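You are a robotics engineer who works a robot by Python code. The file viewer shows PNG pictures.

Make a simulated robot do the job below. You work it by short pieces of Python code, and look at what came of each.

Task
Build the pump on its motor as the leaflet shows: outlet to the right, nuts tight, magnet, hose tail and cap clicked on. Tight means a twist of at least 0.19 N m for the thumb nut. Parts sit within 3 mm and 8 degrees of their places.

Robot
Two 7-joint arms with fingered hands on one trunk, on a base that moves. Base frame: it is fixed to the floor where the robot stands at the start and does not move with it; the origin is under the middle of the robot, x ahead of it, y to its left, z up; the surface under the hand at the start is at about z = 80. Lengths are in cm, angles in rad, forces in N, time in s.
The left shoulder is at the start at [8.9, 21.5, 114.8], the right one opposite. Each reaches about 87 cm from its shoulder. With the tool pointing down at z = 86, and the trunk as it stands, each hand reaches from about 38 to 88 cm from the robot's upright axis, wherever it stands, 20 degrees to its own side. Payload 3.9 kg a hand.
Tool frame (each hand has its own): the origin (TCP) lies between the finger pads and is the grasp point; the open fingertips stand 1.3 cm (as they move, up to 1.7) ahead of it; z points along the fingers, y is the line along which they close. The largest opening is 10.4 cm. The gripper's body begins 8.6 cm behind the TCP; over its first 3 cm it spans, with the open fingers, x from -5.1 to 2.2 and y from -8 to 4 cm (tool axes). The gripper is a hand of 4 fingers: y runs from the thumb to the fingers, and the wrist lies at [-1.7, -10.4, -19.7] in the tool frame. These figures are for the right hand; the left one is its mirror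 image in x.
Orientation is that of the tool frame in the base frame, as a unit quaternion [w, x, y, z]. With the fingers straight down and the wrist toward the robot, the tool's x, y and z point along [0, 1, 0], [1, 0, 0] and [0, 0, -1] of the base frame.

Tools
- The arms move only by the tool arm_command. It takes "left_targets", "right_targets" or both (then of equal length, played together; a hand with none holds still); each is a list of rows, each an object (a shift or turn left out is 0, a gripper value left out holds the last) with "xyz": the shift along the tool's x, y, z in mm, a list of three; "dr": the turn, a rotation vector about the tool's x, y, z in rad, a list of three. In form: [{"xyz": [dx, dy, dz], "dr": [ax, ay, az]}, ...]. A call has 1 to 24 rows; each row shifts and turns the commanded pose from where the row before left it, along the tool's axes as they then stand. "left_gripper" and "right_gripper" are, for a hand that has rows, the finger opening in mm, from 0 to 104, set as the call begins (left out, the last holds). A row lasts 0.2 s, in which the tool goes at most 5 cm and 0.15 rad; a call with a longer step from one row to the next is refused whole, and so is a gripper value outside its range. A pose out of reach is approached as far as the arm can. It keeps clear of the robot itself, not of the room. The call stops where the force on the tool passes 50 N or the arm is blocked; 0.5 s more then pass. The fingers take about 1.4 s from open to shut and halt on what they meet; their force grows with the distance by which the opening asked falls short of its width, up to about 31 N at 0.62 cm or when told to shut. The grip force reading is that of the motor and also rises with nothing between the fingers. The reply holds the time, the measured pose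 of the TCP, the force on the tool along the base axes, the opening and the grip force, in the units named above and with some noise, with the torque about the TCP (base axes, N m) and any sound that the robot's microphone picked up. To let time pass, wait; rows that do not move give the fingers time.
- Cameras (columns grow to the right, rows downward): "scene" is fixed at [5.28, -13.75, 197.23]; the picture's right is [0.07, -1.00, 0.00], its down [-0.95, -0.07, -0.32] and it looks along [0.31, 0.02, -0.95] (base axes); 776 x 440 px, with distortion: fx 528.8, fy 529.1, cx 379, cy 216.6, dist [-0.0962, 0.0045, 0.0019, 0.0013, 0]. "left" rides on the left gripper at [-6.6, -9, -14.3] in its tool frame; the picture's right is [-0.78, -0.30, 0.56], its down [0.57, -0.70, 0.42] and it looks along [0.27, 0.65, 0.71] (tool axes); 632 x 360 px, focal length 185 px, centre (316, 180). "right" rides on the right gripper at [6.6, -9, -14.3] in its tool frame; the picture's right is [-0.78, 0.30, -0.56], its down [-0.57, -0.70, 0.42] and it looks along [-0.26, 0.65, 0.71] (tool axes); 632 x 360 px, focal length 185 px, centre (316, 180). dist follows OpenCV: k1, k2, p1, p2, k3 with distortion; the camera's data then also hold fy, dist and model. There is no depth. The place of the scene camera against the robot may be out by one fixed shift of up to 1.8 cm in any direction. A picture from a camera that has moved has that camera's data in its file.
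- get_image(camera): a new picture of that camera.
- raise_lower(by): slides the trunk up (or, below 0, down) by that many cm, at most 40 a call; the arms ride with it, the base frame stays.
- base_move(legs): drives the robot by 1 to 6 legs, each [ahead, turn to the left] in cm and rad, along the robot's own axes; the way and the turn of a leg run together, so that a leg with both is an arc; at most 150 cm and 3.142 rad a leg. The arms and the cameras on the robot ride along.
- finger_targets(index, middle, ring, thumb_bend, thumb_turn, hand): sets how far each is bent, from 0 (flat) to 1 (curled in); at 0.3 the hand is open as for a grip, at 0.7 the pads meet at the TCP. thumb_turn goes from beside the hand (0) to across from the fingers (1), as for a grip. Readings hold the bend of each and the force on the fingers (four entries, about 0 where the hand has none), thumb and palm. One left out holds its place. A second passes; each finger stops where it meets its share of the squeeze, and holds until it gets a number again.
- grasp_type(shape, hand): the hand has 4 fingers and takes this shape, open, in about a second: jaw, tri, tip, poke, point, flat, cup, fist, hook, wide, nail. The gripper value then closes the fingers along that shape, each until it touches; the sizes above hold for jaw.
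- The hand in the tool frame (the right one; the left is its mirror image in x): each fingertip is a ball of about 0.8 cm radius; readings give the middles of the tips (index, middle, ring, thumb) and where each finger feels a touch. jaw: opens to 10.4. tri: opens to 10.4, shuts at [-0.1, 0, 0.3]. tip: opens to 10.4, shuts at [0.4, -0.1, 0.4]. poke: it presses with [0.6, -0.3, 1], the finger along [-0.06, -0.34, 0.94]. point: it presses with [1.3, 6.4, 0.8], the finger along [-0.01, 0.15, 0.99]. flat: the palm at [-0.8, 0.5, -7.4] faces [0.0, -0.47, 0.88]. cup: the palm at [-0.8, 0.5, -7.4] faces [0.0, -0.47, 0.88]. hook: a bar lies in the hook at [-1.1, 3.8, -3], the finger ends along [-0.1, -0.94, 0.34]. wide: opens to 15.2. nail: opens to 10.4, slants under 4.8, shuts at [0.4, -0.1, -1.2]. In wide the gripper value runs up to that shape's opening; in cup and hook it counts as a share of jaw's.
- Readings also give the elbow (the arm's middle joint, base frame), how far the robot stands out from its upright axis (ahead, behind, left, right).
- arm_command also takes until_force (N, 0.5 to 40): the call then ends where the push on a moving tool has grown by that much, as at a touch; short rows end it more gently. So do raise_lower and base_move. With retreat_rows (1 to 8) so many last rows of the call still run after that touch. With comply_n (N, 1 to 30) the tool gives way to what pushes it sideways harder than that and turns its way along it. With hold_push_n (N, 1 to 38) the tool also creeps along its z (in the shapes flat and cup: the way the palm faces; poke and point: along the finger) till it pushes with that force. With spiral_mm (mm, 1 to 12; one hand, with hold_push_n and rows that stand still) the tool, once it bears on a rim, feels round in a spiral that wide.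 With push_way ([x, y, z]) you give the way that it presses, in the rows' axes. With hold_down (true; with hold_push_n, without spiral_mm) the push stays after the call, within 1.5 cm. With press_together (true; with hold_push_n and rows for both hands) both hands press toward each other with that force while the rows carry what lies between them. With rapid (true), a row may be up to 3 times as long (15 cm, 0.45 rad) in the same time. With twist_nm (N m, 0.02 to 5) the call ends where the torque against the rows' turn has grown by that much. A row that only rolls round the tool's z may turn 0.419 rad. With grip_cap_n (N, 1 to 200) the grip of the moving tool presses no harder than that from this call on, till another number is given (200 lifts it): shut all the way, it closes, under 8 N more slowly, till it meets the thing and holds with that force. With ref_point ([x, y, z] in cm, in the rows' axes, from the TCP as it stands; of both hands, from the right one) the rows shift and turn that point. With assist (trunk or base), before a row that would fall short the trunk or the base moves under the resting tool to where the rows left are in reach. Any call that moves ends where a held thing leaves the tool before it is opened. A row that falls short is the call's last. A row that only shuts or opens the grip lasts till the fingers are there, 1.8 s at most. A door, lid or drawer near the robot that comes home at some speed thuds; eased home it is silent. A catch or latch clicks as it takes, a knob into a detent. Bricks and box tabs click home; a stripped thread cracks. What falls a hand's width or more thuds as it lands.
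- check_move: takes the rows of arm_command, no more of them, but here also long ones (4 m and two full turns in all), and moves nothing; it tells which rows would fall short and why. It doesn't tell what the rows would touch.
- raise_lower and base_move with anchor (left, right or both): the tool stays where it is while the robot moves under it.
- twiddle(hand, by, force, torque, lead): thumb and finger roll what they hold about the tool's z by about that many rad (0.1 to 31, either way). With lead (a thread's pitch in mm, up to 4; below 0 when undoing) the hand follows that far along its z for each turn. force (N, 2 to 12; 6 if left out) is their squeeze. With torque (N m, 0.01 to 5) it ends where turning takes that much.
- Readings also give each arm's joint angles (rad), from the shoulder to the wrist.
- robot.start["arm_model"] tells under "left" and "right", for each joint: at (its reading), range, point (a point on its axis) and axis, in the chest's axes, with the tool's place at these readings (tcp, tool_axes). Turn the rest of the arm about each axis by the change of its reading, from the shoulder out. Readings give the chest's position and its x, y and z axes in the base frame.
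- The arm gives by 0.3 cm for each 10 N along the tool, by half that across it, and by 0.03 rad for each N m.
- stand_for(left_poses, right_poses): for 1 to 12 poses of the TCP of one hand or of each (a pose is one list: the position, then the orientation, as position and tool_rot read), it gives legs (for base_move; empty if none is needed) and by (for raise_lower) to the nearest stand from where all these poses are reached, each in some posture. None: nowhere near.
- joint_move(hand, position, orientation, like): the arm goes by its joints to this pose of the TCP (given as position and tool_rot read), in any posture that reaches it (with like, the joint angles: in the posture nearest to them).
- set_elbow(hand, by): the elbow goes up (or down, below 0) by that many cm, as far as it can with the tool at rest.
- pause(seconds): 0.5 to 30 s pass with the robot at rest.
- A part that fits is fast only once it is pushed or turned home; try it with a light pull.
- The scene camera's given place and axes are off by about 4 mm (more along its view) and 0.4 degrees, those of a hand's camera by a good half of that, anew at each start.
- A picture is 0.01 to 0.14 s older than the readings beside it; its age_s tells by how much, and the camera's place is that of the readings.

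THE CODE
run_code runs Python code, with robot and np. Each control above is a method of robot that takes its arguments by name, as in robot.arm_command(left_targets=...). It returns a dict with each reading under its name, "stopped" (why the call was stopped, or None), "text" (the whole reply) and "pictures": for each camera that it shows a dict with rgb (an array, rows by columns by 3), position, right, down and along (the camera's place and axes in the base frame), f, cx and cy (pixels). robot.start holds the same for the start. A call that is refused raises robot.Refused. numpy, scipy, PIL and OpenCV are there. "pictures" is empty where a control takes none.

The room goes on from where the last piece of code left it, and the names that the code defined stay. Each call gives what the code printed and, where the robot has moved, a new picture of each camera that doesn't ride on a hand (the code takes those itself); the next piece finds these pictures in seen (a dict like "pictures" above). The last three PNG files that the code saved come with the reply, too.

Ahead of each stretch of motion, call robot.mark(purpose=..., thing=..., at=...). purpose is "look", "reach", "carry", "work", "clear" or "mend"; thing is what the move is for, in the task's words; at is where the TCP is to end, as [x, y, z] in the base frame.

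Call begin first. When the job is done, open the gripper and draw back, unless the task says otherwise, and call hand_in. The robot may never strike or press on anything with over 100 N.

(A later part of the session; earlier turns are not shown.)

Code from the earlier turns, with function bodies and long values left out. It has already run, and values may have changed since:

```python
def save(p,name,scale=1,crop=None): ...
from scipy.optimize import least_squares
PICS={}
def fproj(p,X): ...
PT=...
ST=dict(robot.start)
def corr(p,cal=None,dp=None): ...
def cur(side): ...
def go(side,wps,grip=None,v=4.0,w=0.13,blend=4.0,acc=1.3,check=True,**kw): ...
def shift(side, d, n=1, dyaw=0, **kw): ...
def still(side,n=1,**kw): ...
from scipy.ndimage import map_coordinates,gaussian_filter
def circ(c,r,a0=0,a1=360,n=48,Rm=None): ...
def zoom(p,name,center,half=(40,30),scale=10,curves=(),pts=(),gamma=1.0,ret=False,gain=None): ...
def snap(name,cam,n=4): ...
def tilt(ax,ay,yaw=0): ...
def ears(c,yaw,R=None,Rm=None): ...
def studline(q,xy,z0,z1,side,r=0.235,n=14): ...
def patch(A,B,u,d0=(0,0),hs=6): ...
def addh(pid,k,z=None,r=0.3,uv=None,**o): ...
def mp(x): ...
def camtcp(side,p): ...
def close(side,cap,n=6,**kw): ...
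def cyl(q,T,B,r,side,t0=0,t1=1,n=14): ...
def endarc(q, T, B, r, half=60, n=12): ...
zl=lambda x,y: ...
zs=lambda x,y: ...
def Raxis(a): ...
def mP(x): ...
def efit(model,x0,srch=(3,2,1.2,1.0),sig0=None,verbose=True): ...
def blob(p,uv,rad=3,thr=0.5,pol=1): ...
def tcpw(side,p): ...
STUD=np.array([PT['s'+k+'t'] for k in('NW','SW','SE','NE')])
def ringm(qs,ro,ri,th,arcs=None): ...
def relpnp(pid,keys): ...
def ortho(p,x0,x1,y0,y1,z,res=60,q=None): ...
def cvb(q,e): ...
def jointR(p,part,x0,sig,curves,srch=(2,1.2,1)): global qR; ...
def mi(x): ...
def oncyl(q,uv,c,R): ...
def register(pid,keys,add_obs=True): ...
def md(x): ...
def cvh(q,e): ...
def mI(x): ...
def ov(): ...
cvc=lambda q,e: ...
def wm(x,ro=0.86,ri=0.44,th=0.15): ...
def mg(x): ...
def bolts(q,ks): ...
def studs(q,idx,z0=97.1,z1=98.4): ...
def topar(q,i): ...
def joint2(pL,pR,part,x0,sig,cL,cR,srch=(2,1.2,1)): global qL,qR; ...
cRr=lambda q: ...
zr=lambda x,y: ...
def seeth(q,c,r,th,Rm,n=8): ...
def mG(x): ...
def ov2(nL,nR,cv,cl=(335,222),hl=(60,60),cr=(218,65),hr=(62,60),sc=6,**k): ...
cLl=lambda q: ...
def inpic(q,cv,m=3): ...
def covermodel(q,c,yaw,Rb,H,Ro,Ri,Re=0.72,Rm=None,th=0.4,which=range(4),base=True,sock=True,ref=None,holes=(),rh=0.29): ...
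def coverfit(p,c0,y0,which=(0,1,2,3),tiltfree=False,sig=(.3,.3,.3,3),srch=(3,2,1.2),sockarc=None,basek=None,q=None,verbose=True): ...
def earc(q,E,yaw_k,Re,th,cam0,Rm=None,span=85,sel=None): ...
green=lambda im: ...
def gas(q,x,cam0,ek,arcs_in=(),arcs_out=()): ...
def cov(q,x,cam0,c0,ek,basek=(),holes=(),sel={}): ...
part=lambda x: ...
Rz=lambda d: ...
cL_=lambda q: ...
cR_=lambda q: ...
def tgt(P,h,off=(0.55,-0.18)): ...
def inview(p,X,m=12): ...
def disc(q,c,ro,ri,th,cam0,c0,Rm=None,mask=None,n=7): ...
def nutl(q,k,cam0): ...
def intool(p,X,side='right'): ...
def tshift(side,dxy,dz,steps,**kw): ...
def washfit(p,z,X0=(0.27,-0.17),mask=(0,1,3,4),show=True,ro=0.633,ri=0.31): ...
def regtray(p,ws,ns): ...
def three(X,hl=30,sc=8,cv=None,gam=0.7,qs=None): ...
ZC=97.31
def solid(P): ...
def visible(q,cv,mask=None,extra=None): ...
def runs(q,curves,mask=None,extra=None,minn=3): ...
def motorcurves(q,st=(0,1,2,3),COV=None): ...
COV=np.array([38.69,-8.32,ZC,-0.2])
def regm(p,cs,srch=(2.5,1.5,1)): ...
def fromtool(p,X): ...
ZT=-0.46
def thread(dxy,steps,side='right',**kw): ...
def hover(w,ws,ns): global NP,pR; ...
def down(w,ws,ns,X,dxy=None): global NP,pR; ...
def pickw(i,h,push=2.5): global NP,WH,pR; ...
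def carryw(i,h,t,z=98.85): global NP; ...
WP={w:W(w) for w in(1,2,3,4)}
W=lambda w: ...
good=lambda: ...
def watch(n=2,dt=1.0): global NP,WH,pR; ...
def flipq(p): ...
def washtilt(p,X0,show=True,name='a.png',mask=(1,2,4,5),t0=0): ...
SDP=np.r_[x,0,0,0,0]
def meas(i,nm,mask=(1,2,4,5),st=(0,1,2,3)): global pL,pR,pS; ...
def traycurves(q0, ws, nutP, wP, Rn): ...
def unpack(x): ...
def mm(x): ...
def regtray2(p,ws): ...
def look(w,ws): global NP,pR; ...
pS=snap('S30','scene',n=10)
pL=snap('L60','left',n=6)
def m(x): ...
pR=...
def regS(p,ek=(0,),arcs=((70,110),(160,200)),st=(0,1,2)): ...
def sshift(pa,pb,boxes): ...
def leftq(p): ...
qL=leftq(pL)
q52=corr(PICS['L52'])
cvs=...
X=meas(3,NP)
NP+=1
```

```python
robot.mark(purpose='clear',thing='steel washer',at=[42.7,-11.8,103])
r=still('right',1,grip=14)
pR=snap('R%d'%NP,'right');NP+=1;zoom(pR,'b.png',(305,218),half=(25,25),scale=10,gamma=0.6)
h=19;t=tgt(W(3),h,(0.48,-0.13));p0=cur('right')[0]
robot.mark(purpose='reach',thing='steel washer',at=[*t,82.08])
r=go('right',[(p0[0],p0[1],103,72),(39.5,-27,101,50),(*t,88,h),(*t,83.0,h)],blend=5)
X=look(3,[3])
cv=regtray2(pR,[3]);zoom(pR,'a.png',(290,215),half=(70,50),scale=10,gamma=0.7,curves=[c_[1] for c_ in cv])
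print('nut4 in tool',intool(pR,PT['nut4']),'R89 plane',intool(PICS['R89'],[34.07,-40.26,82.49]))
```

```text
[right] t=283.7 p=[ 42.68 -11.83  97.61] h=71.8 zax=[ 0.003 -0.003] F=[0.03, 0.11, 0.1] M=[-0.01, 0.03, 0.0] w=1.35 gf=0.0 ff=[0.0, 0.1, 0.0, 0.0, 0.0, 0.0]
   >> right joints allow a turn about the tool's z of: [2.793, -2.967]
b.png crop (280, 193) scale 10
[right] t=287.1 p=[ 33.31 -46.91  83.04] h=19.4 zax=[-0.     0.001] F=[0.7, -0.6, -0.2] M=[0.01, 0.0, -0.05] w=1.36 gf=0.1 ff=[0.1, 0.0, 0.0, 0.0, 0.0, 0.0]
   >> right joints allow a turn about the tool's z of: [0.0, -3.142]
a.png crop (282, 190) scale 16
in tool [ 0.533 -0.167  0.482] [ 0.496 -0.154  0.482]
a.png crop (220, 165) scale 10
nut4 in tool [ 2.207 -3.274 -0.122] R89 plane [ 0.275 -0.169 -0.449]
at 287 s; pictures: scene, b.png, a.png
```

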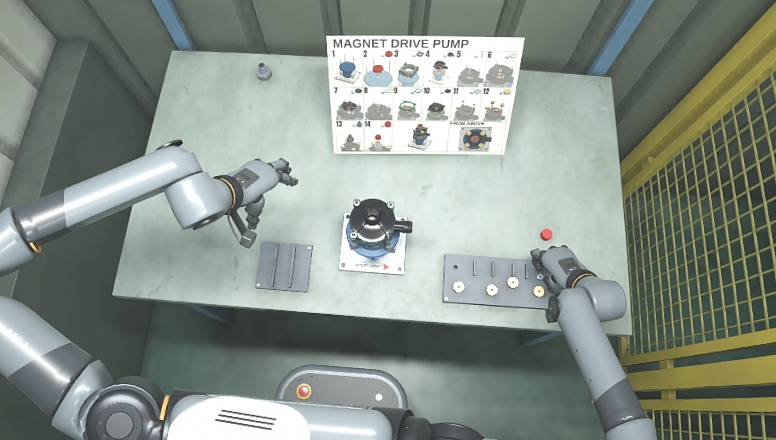

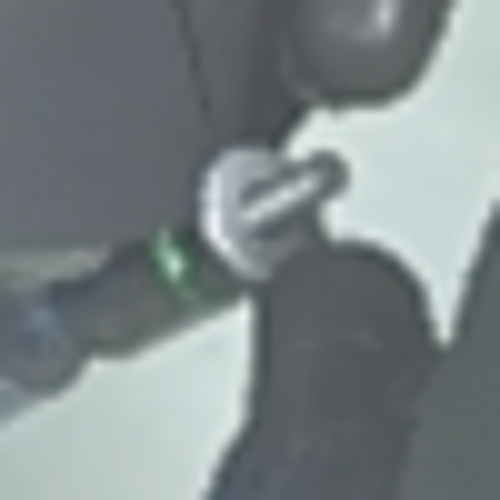

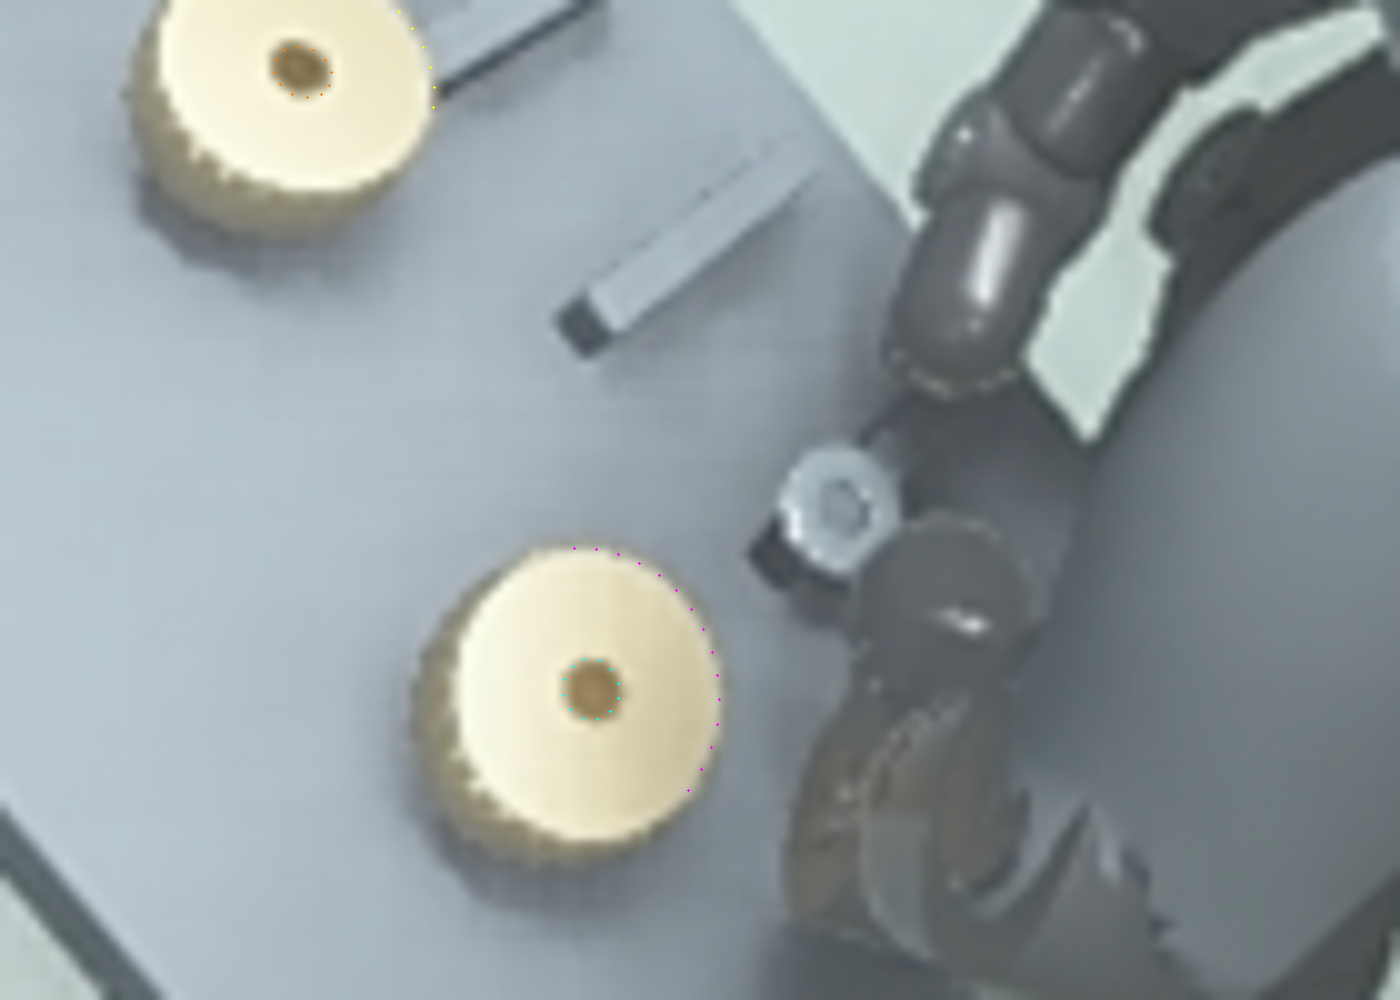

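```python
r=tshift('right',(0.27,0.0),0,[0.15,0.45,0.7,0.85,0.93],until_force=1.5)
X=look(3,[3]);print('nut4',intool(pR,PT['nut4']))
```

```text
[right] t=288.6 p=[ 33.18 -46.69  82.18] h=19.4 zax=[0. 0.] F=[-0.9, 0.5, -0.7] M=[0.02, 0.03, 0.01] w=1.36 gf=0.0 ff=[0.0, 0.0, 0.0, 0.0, 0.0, 0.0]
   >> right joints allow a turn about the tool's z of: [4.189, -3.142]
a.png crop (282, 190) scale 16
in tool [ 0.188 -0.162 -0.402] [ 0.188 -0.138 -0.402]
nut4 [ 1.865 -3.263 -0.999]
at 289 s; pictures: scene, a.png
```

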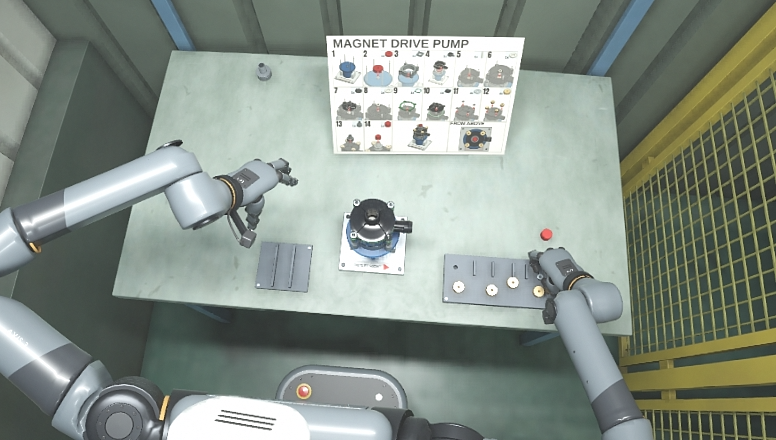

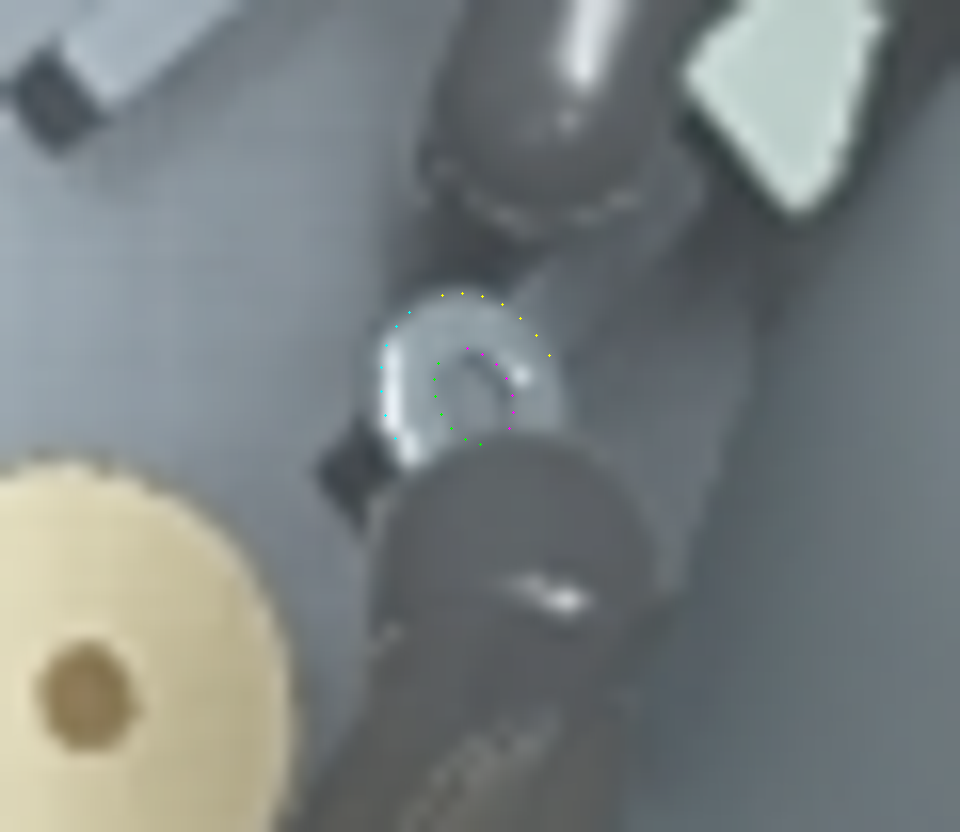

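```python
r=tshift('right',(-0.07,0.0),0,[0.06])
X=look(3,[3])
for i in range(2):
    p=snap('tmp','right',n=6);regtray2(p,[3]);print(intool(p,W(3)))
```

```text
[right] t=289.1 p=[ 33.21 -46.77  82.15] h=19.4 zax=[-0. -0.] F=[-0.5, -0.2, -0.8] M=[0.01, 0.0, 0.0] w=1.36 gf=0.1 ff=[0.1, 0.0, 0.1, 0.1, 0.0, 0.1]
   >> right joints allow a turn about the tool's z of: [4.189, -3.142]
a.png crop (282, 190) scale 16
in tool [ 0.239 -0.158 -0.438] [ 0.23  -0.145 -0.438]
[ 0.24  -0.159 -0.437]
[ 0.24  -0.159 -0.437]
at 289 s; pictures: scene, a.png
```

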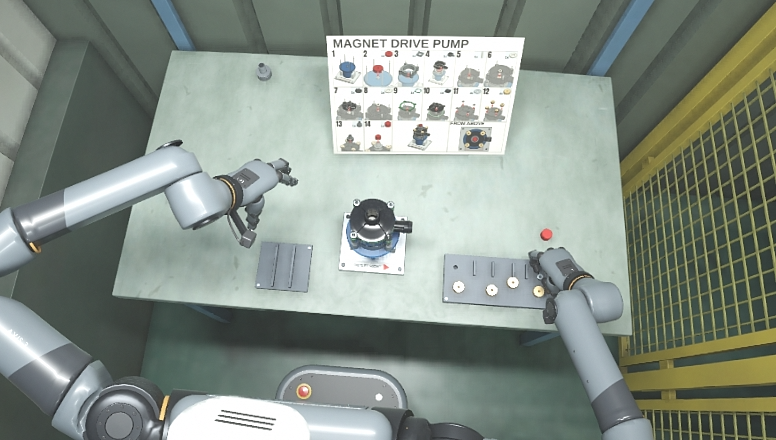

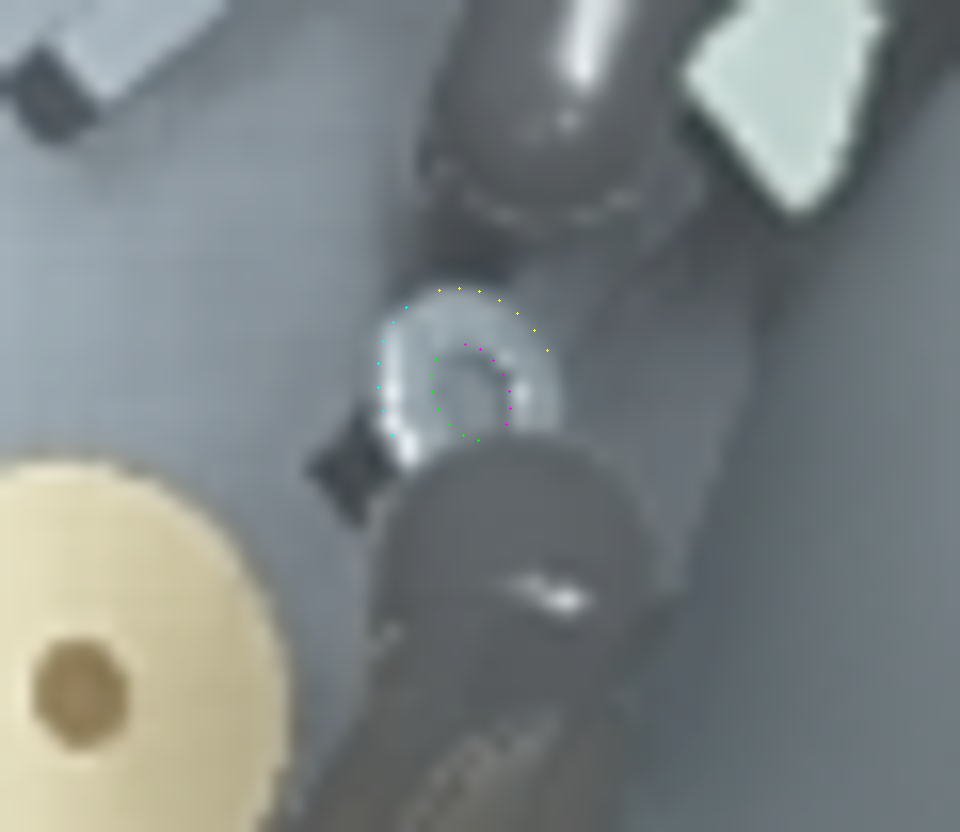

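```python
keep=WP[1].copy();WP[1]=np.array([34.074,-40.263,82.49])
for k in('R65','R66'):
    p=PICS[k];regtray2(p,[1,3]);c=fromtool(p,[0.3,-0.2,-0.45]);print(k,-0.45+(c[2]-82.49))
WP[1]=keep
T=np.array([[*PICS[k]['tips'][0],*PICS[k]['tips'][3]] for k in PICS if k[0]=='R' and k[1:].isdigit() and int(k[1:])>=64 and PICS[k]['tips'][0][2]<-0.9])
T=np.unique(T,axis=0);w=T[:,1]-T[:,4]-1.6
for lo,hi in((0.5,0.95),(1.1,1.5),(1.55,2.0),(2.0,2.5)):
    m=(w>lo)&(w<hi);print(lo,hi,m.sum(),T[m].mean(0).round(2))
```

```text
R65 -0.4648458870882422
R66 -0.4627062085357892
0.5 0.95 9 [ 0.78  0.9  -1.16  0.04 -1.38 -1.3 ]
1.1 1.5 2 [ 0.8   1.4  -1.12  0.01 -1.62 -1.26]
1.55 2.0 6 [ 0.9   1.58 -1.21  0.   -1.76 -1.29]
2.0 2.5 1 [ 0.89  1.8  -1.2   0.14 -2.04 -1.31]
at 289 s; pictures: none, as the robot has not moved
```

```python
r=tshift('right',(-0.01,0),0,[0.02],grip=0,grip_cap_n=4)
if not good() and ST['right_grip_width']>0.5: r=still('right',3)
if good():
    r=shift('right',[0,0,0.6],n=1)
    watch(2,1.5)
else:
    pR=snap('R%d'%NP,'right');NP+=1;zoom(pR,'a.png',(312,216),half=(40,40),scale=10,gamma=0.6)
```

```text
[right] t=290.0 p=[ 33.22 -46.71  82.09] h=19.4 zax=[-0.  0.] F=[-1.0, -0.4, -0.1] M=[-0.02, 0.0, 0.04] w=0.61 gf=3.6 ff=[2.1, 0.0, 0.0, 0.1, 4.2, 0.0]
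   touch [[0.28, 0.33, -0.59], None, None, [0.1, -0.97, -0.51]]
   >> right joints allow a turn about the tool's z of: [4.189, -3.142]
[right] t=290.6 p=[ 33.15 -46.69  82.69] h=19.4 zax=[-0.001  0.001] F=[-0.4, -0.1, -0.9] M=[0.0, -0.03, -0.01] w=0.54 gf=4.3 ff=[3.1, 0.0, 0.0, 0.1, 5.5, 0.0]
   touch [[0.44, 0.48, -0.52], None, None, [0.12, -0.87, -0.52]]
   >> right joints allow a turn about the tool's z of: [2.269, -3.142]
290.6 [ 0.317 -0.175 -0.46 ] [[0.44, 0.48, -0.52], None, None, [0.12, -0.87, -0.52]] [3.1, 0.0, 0.0, 0.1, 5.5, 0.0] 0.54
crop (296, 197) scale 15
292.1 [ 0.323 -0.18  -0.46 ] [[0.5, 0.35, -0.5], None, None, [0.1, -0.88, -0.48]] [3.1, 0.0, 0.0, 0.1, 5.5, 0.0] 0.54
crop (296, 197) scale 15
293.6 [ 0.323 -0.18  -0.46 ] [[0.45, 0.46, -0.5], None, None, [0.17, -0.91, -0.53]] [3.1, 0.1, 0.0, 0.0, 5.4, 0.1] 0.54
crop (296, 197) scale 15
at 294 s; pictures: scene, a.png
```

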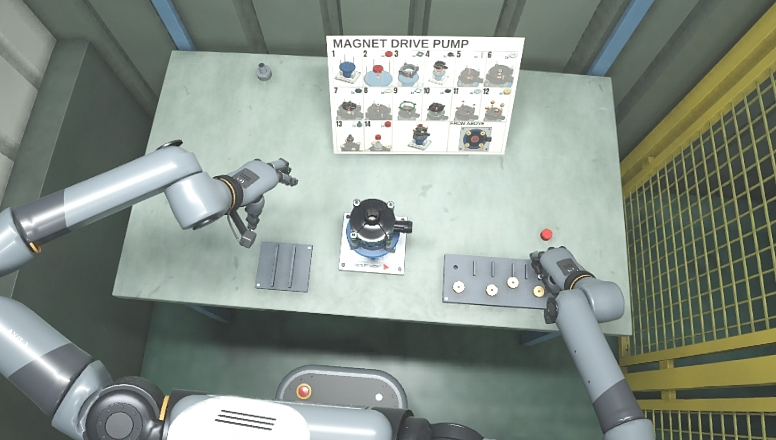

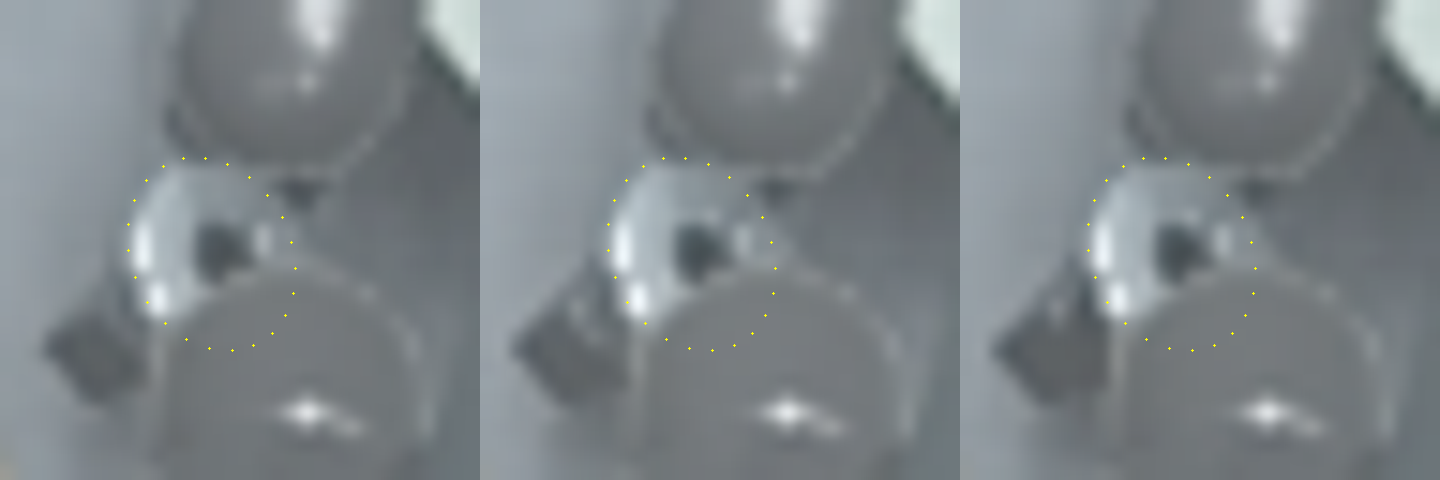

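```python
h=98;t=tgt(STUD[2],h,(0.35,-0.22));p0=cur('right')[0]
robot.mark(purpose='carry',thing='steel washer',at=[*t,97.8])
r=go('right',[(p0[0]+0.3,p0[1]+0.3,89,21),(37,-25,101.5,62),(*t,103,h),(*t,98.85,h)],v=2.6,w=0.09,acc=0.6,blend=5)
X=meas(2,NP);NP+=1
qL=leftq(pL);zoom(qL,'b.png',STUD[2]+[2,2,1],half=(45,40),scale=11,gamma=0.6,curves=[circ(X,0.633,n=30),circ(STUD[2],0.235,n=10),circ([*COV[:2],ZC+3.37],1.1,n=30)])
```

```text
[right] t=298.7 p=[ 35.73 -11.37  98.66] h=97.5 zax=[-0.002 -0.003] F=[0.7, -0.8, 0.0] M=[-0.03, 0.01, 0.02] w=0.54 gf=4.3 ff=[3.1, 0.0, 0.0, 0.0, 6.5, 0.0]
   touch [[0.35, 0.4, -0.5], None, None, [0.11, -0.82, -0.48]]
   >> right joints allow a turn about the tool's z of: [2.967, -2.793]
dp [ 0.02 -0.12 -0.08] tool [ 0.298 -0.17  -0.46 ] washer [ 35.542 -11.618  99.202] off [0.309 0.144 0.457]
crop (291, 194) scale 12
crop (450, 51) scale 12
crop (380, 227) scale 30
left shift [-0.03 -0.03]
b.png crop (395, 39) scale 11
at 299 s; pictures: scene, a.png, b.png
```

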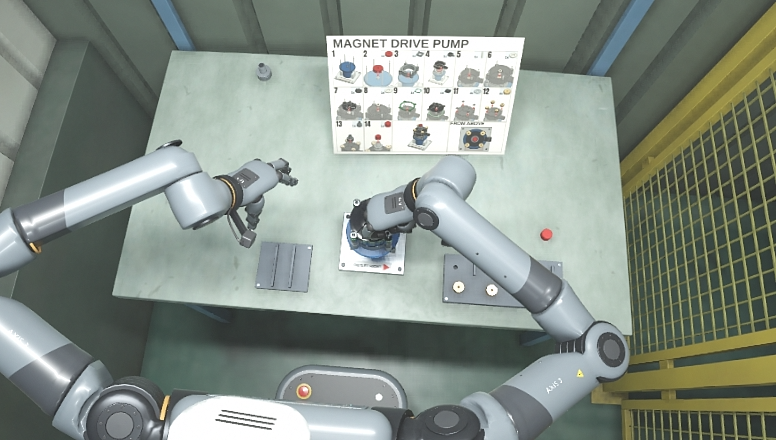

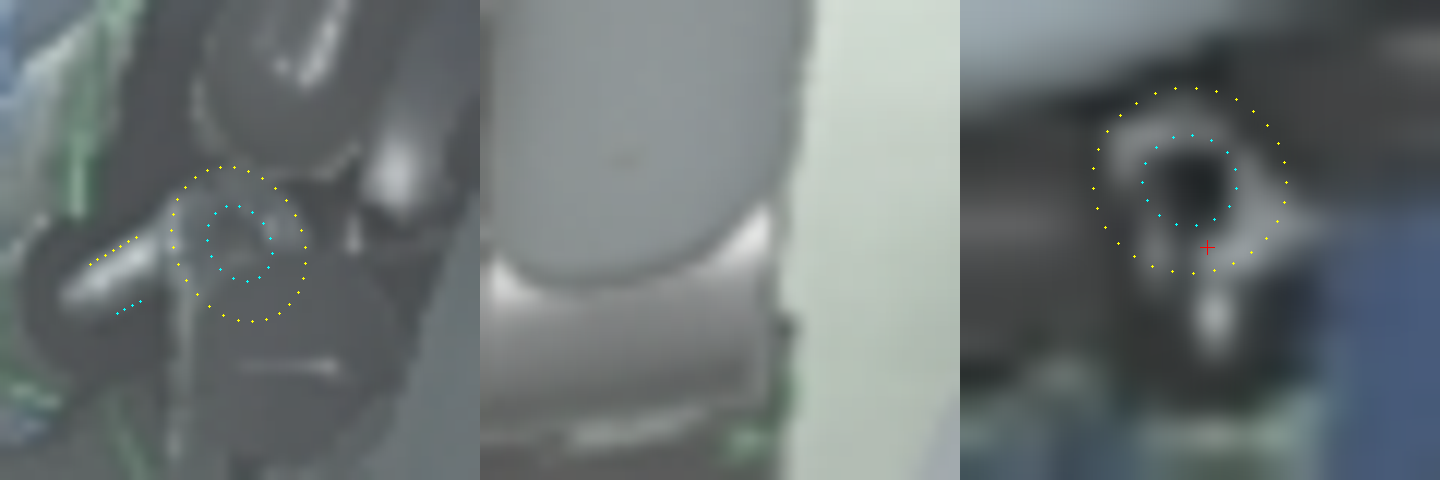

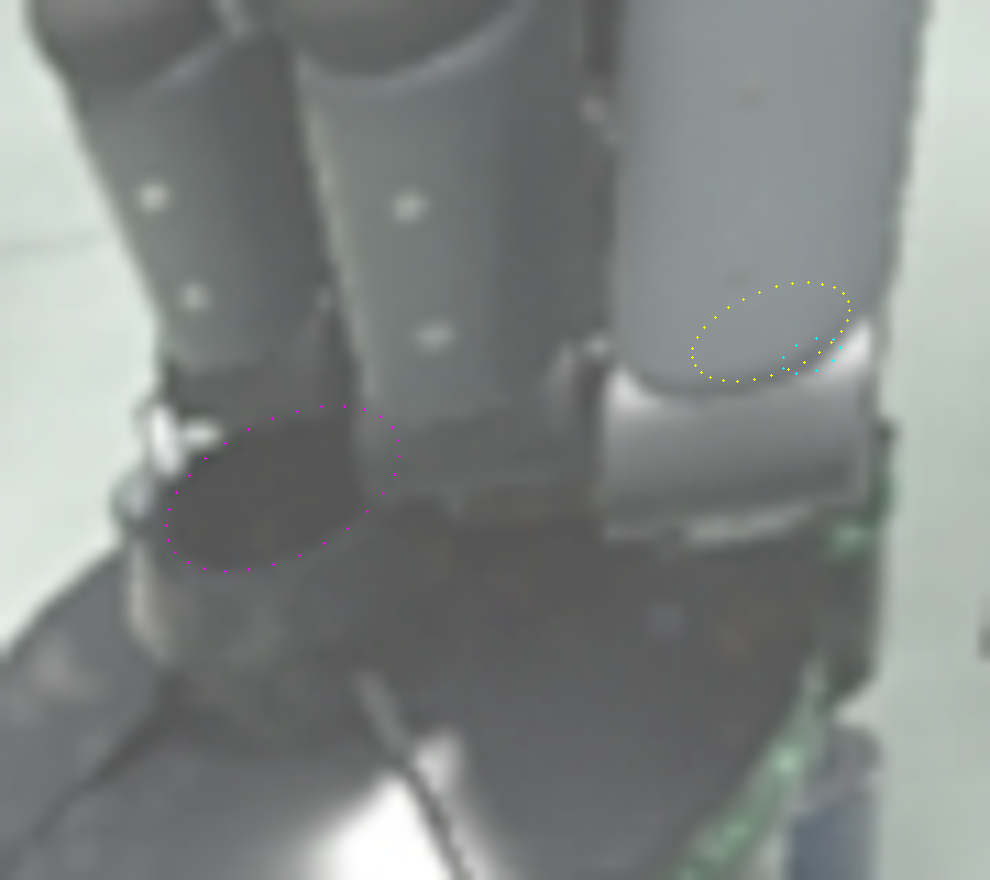

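```python
r=shift('right',[-0.28,-0.12,-0.24],n=2)
X=meas(2,NP);NP+=1
```

```text
[right] t=299.6 p=[ 35.47 -11.62  98.32] h=97.5 zax=[-0.001 -0.004] F=[-0.8, 0.2, -0.6] M=[0.0, 0.02, 0.0] w=0.54 gf=4.0 ff=[3.0, 0.0, 0.0, 0.0, 6.5, 0.1]
   touch [[0.33, 0.43, -0.56], None, None, [0.13, -0.9, -0.51]]
   >> right joints allow a turn about the tool's z of: [2.094, -2.793]
dp [ 0.11  0.07 -0.16] tool [ 0.388 -0.116 -0.46 ] washer [ 35.172 -11.699  98.865] off [-0.061  0.063  0.12 ]
crop (290, 193) scale 12
crop (450, 51) scale 12
crop (380, 227) scale 30
at 300 s; pictures: scene, a.png
```

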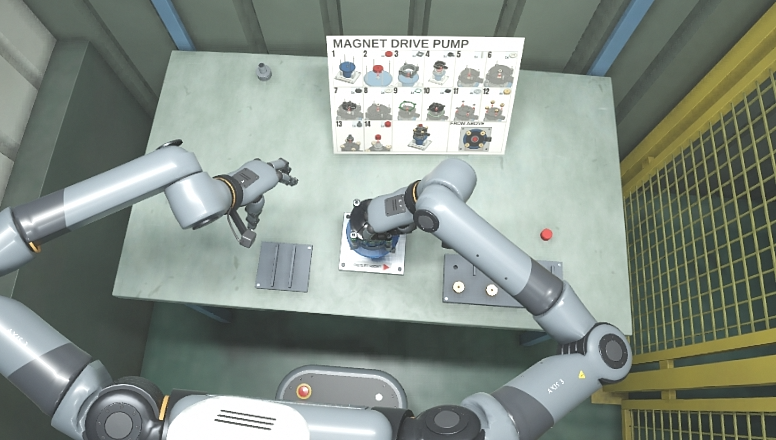

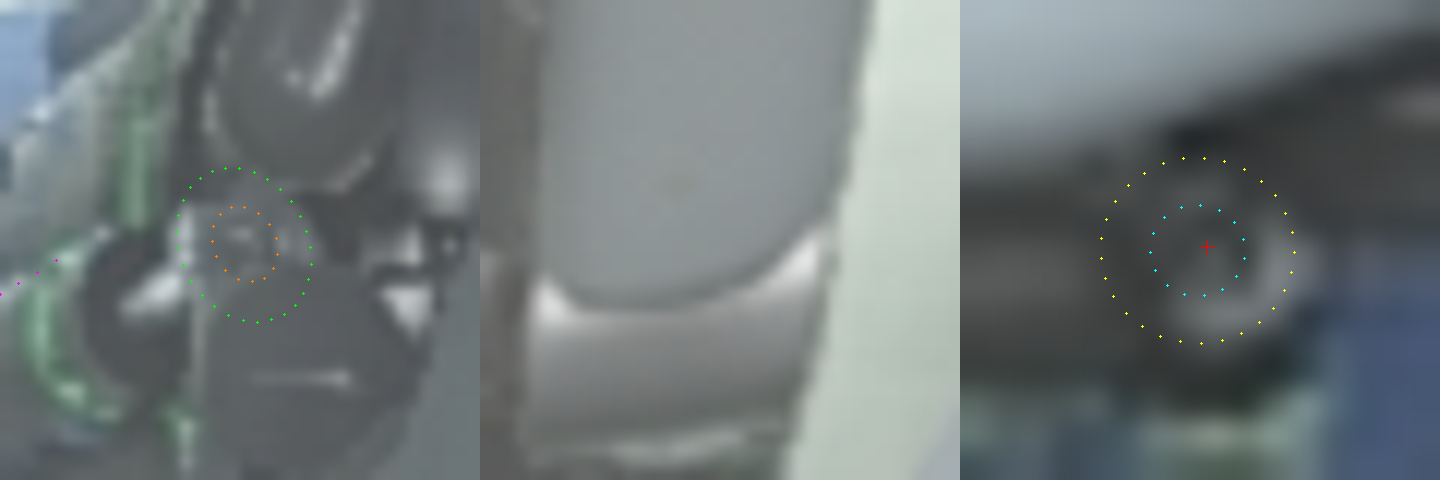

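```python
print(fromtool(pR,[0.31,-0.175,ZT])-STUD[2])
r=thread((0.0,0.0),[0.1,0.22,0.35,0.5,0.68],until_force=1.5)
X=meas(2,NP);NP+=1;print(fromtool(pR,[0.31,-0.175,ZT])-STUD[2])
```

```text
[0.024 0.014 0.12 ]
[right] t=301.3 p=[ 35.49 -11.51  98.04] h=97.5 zax=[ 0.    -0.002] F=[0.4, 0.9, 1.8] M=[0.06, -0.08, 0.02] w=0.06 gf=4.3 ff=[1.6, 0.0, 0.0, 0.1, 1.2, 0.1]
   touch [[0.42, -0.09, -0.56], None, None, [0.38, -0.5, -0.64]]
   >> right joints allow a turn about the tool's z of: [2.094, -2.793] | stopped in row 5 (right hand): the force on the tool changed by as much as was asked; the commanded pose now lies on the row's line, as far along as the tool got
down 0.28023718521089336
dp [-0.04 -0.03 -0.06] tool [ 0.249 -0.359 -0.46 ] washer [ 35.34  -11.859  98.53 ] off [ 0.107 -0.097 -0.214]
crop (290, 196) scale 12
crop (449, 51) scale 12
crop (380, 227) scale 30
[ 0.023  0.078 -0.215]
at 301 s; pictures: scene, a.png
```

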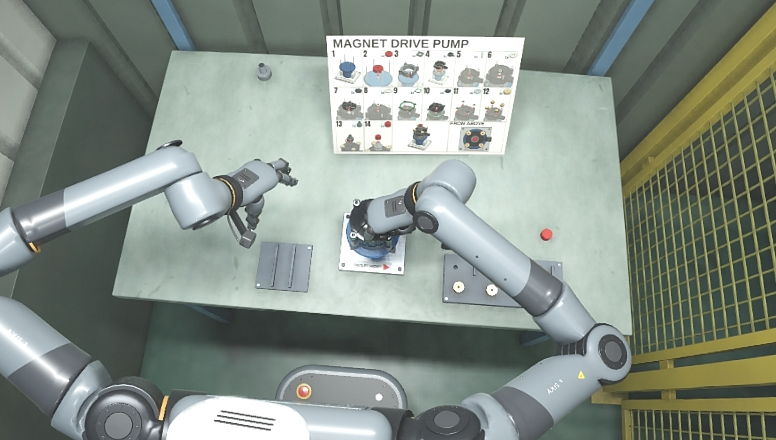

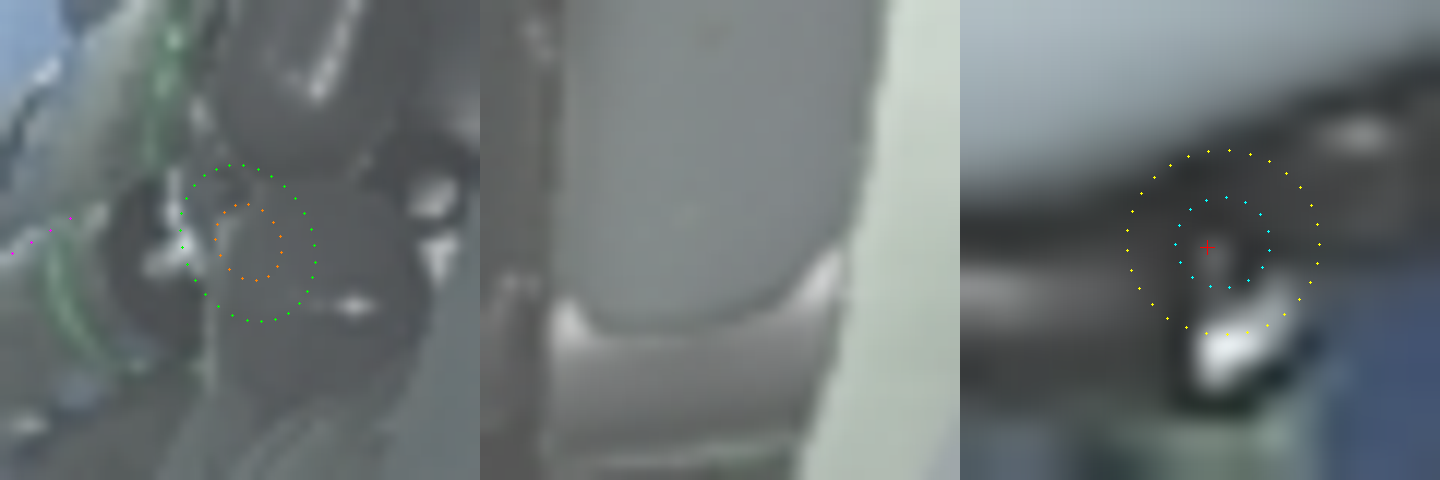

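```python
q=corr(pR);q['_c']=1
seat=[circ([*STUD[2][:2],ZC+0.1],0.633,n=30),circ(STUD[2],0.235,n=10)]
save(np.hstack([zoom(q,'',STUD[2],half=(18,18),scale=20,gamma=0.6,ret=True,gain=(10,170),curves=seat),zoom(pS,'',STUD[2],half=(9,9),scale=40,gamma=0.7,ret=True,curves=seat)]),'a.png')
save(pR,'b.png',2.3)
```

```text
crop (293, 196) scale 20
crop (379, 226) scale 40
at 301 s; pictures: a.png, b.png
```

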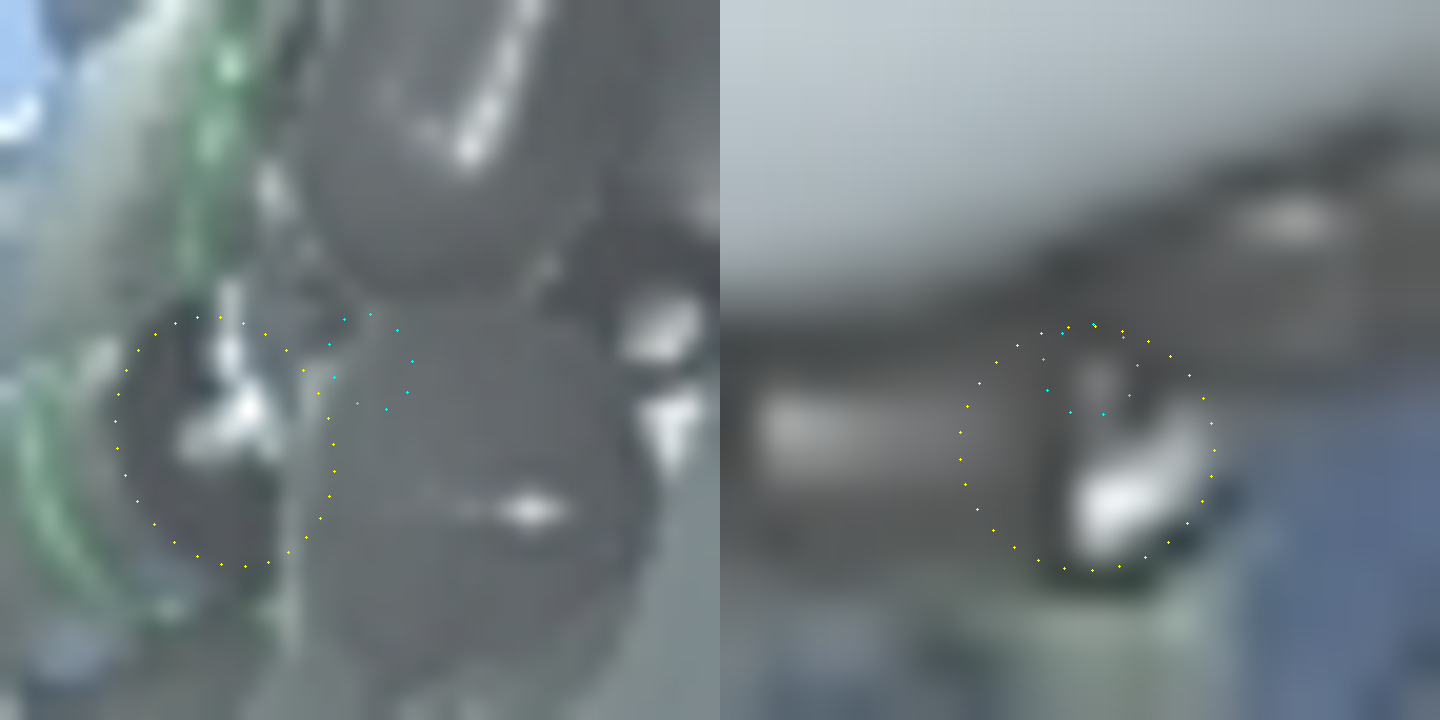

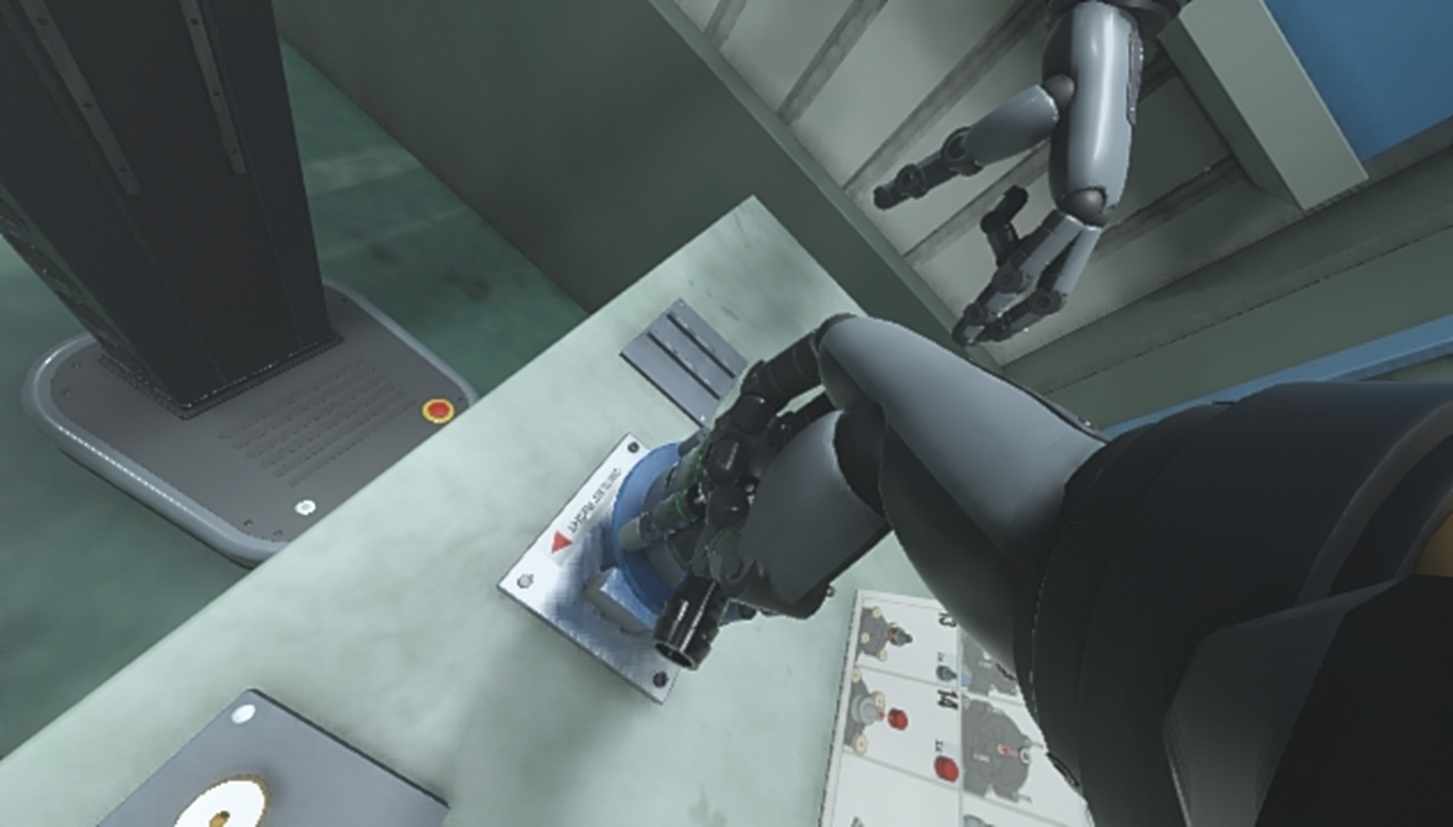

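```python
p2=snap('tmp','right',n=24);s2=snap('tmpS','scene',n=24);s2['dp']=SDP
q=dict(corr(pR));q['rgb']=p2['rgb'];q['_c']=1
hy=[circ([*STUD[2][:2],98.35],0.633,n=30),circ(STUD[2],0.235,n=10)]
a1=zoom(q,'',STUD[2],half=(12,12),scale=20,gamma=0.8,ret=True,gain=(25,120))
a2=zoom(q,'',STUD[2],half=(12,12),scale=20,gamma=0.8,ret=True,gain=(25,120),curves=hy)
q0=dict(q);q0['rgb']=PICS['R76']['rgb'];a3=zoom(q0,'',STUD[2],half=(12,12),scale=20,gamma=0.8,ret=True,gain=(25,120))
b1=zoom(s2,'',STUD[2],half=(8,8),scale=30,gamma=0.7,ret=True,gain=(25,220));b2=zoom(s2,'',STUD[2],half=(8,8),scale=30,gamma=0.7,ret=True,gain=(25,220),curves=hy)
s3=PICS['SS76'];s3['dp']=SDP;b3=zoom(s3,'',STUD[2],half=(8,8),scale=30,gamma=0.7,ret=True,gain=(25,220),curves=hy)
save(np.vstack([np.hstack([a1,a2,a3]),np.hstack([b1,b2,b3])]),'a.png')
print(ST['right_fingertips'],intool(pR,STUD[2]))
```

```text
crop (299, 202) scale 20
crop (299, 202) scale 20
crop (299, 202) scale 20
crop (380, 227) scale 30
crop (380, 227) scale 30
crop (380, 227) scale 30
[[0.74, 0.43, -1.32], [-1.1, -0.36, -5.33], [-2.99, -0.62, -6.13], [-0.08, -1.07, -1.32]] [ 0.342 -0.249 -0.674]
at 301 s; pictures: a.png
```

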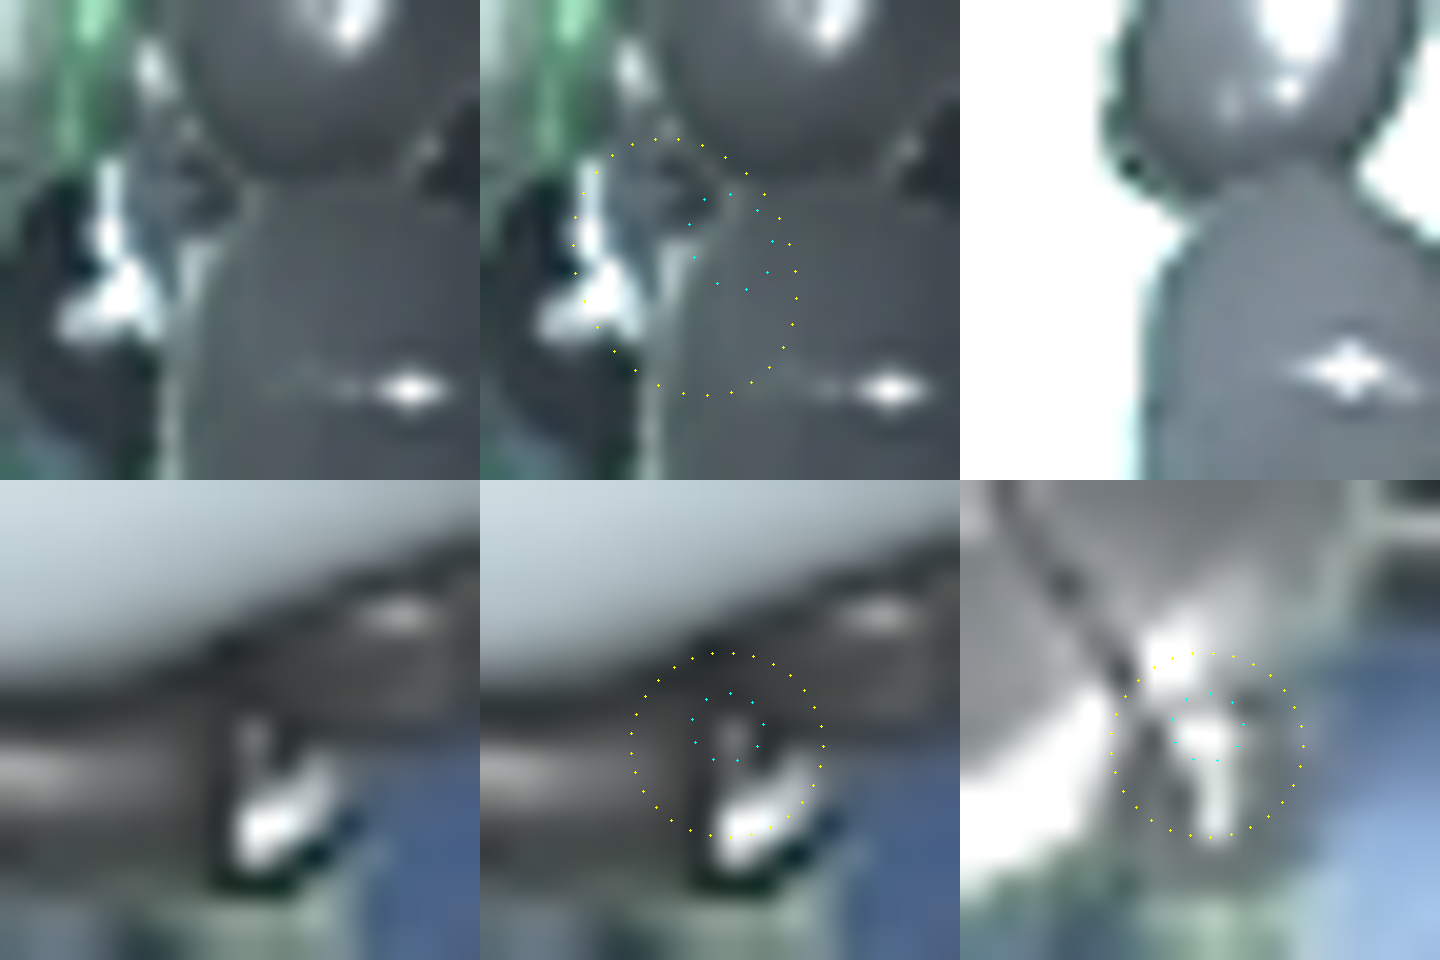

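```python
qS=corr(s2);qS['_c']=1
hp=lambda P:np.array(P)/20+[299,202]-0.5
sp=lambda P:(np.array(P)-[0,480])/30+[380,227]-0.5
Ho=hp([(97,170),(93,235),(150,338),(135,112)]);Hi=hp([(178,262),(168,215)])
So=sp([(290,848),(320,822),(337,785),(255,862)]);Si=sp([(265,792),(296,765)])
def dist(q,cv,P):
    u=fproj(q,cv);return np.array([np.min(np.linalg.norm(u-p,axis=1)) for p in P])
def res(x,pri):
    Rm=tilt(x[3],x[4]);o=circ(x[:3],0.65,n=360,Rm=Rm);i=circ(x[:3],0.3,n=360,Rm=Rm)
    return np.r_[dist(q,o,Ho)/0.35,dist(q,i,Hi)/0.6,dist(qS,o,So)/0.3,dist(qS,i,Si)/0.4,(x[2]-pri[0])/0.1,(x[3]-pri[1])/0.2,(x[4]-pri[2])/0.2]
for pri in[(98.55,-0.15,0),(98.6,-0.15,-0.3),(98.75,-0.15,-0.3),(98.4,0,-0.3)]:
    s=least_squares(res,[STUD[2][0]-0.1,STUD[2][1],pri[0],pri[1],pri[2]],args=(pri,),x_scale=0.05,diff_step=None);print(pri,(s.x[:3]-STUD[2]).round(2),s.x[3:].round(2),round(s.cost,2))
    if pri[0]==98.6: xb=s.x
Rm=tilt(xb[3],xb[4]);hy=[circ(xb[:3],0.633,n=30,Rm=Rm),circ(STUD[2],0.235,n=10),circ(xb[:3],0.31,n=16,Rm=Rm)]
save(np.hstack([zoom(q,'',STUD[2],half=(12,12),scale=30,gamma=0.8,ret=True,gain=(25,160),curves=hy),zoom(s2,'',STUD[2],half=(8,8),scale=45,gamma=0.7,ret=True,gain=(25,220),curves=hy)]),'a.png')
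```

```text
(98.55, -0.15, 0) [-0.16  0.   -0.16] [-0.    0.01] 2.2
(98.6, -0.15, -0.3) [-0.16  0.   -0.11] [ 0.04 -0.11] 2.77
(98.75, -0.15, -0.3) [-0.17 -0.02 -0.03] [ 0.1  -0.19] 2.81
(98.4, 0, -0.3) [-0.14  0.02 -0.19] [-0.   -0.06] 4.21
crop (299, 202) scale 30
crop (380, 227) scale 45
at 301 s; pictures: a.png
```

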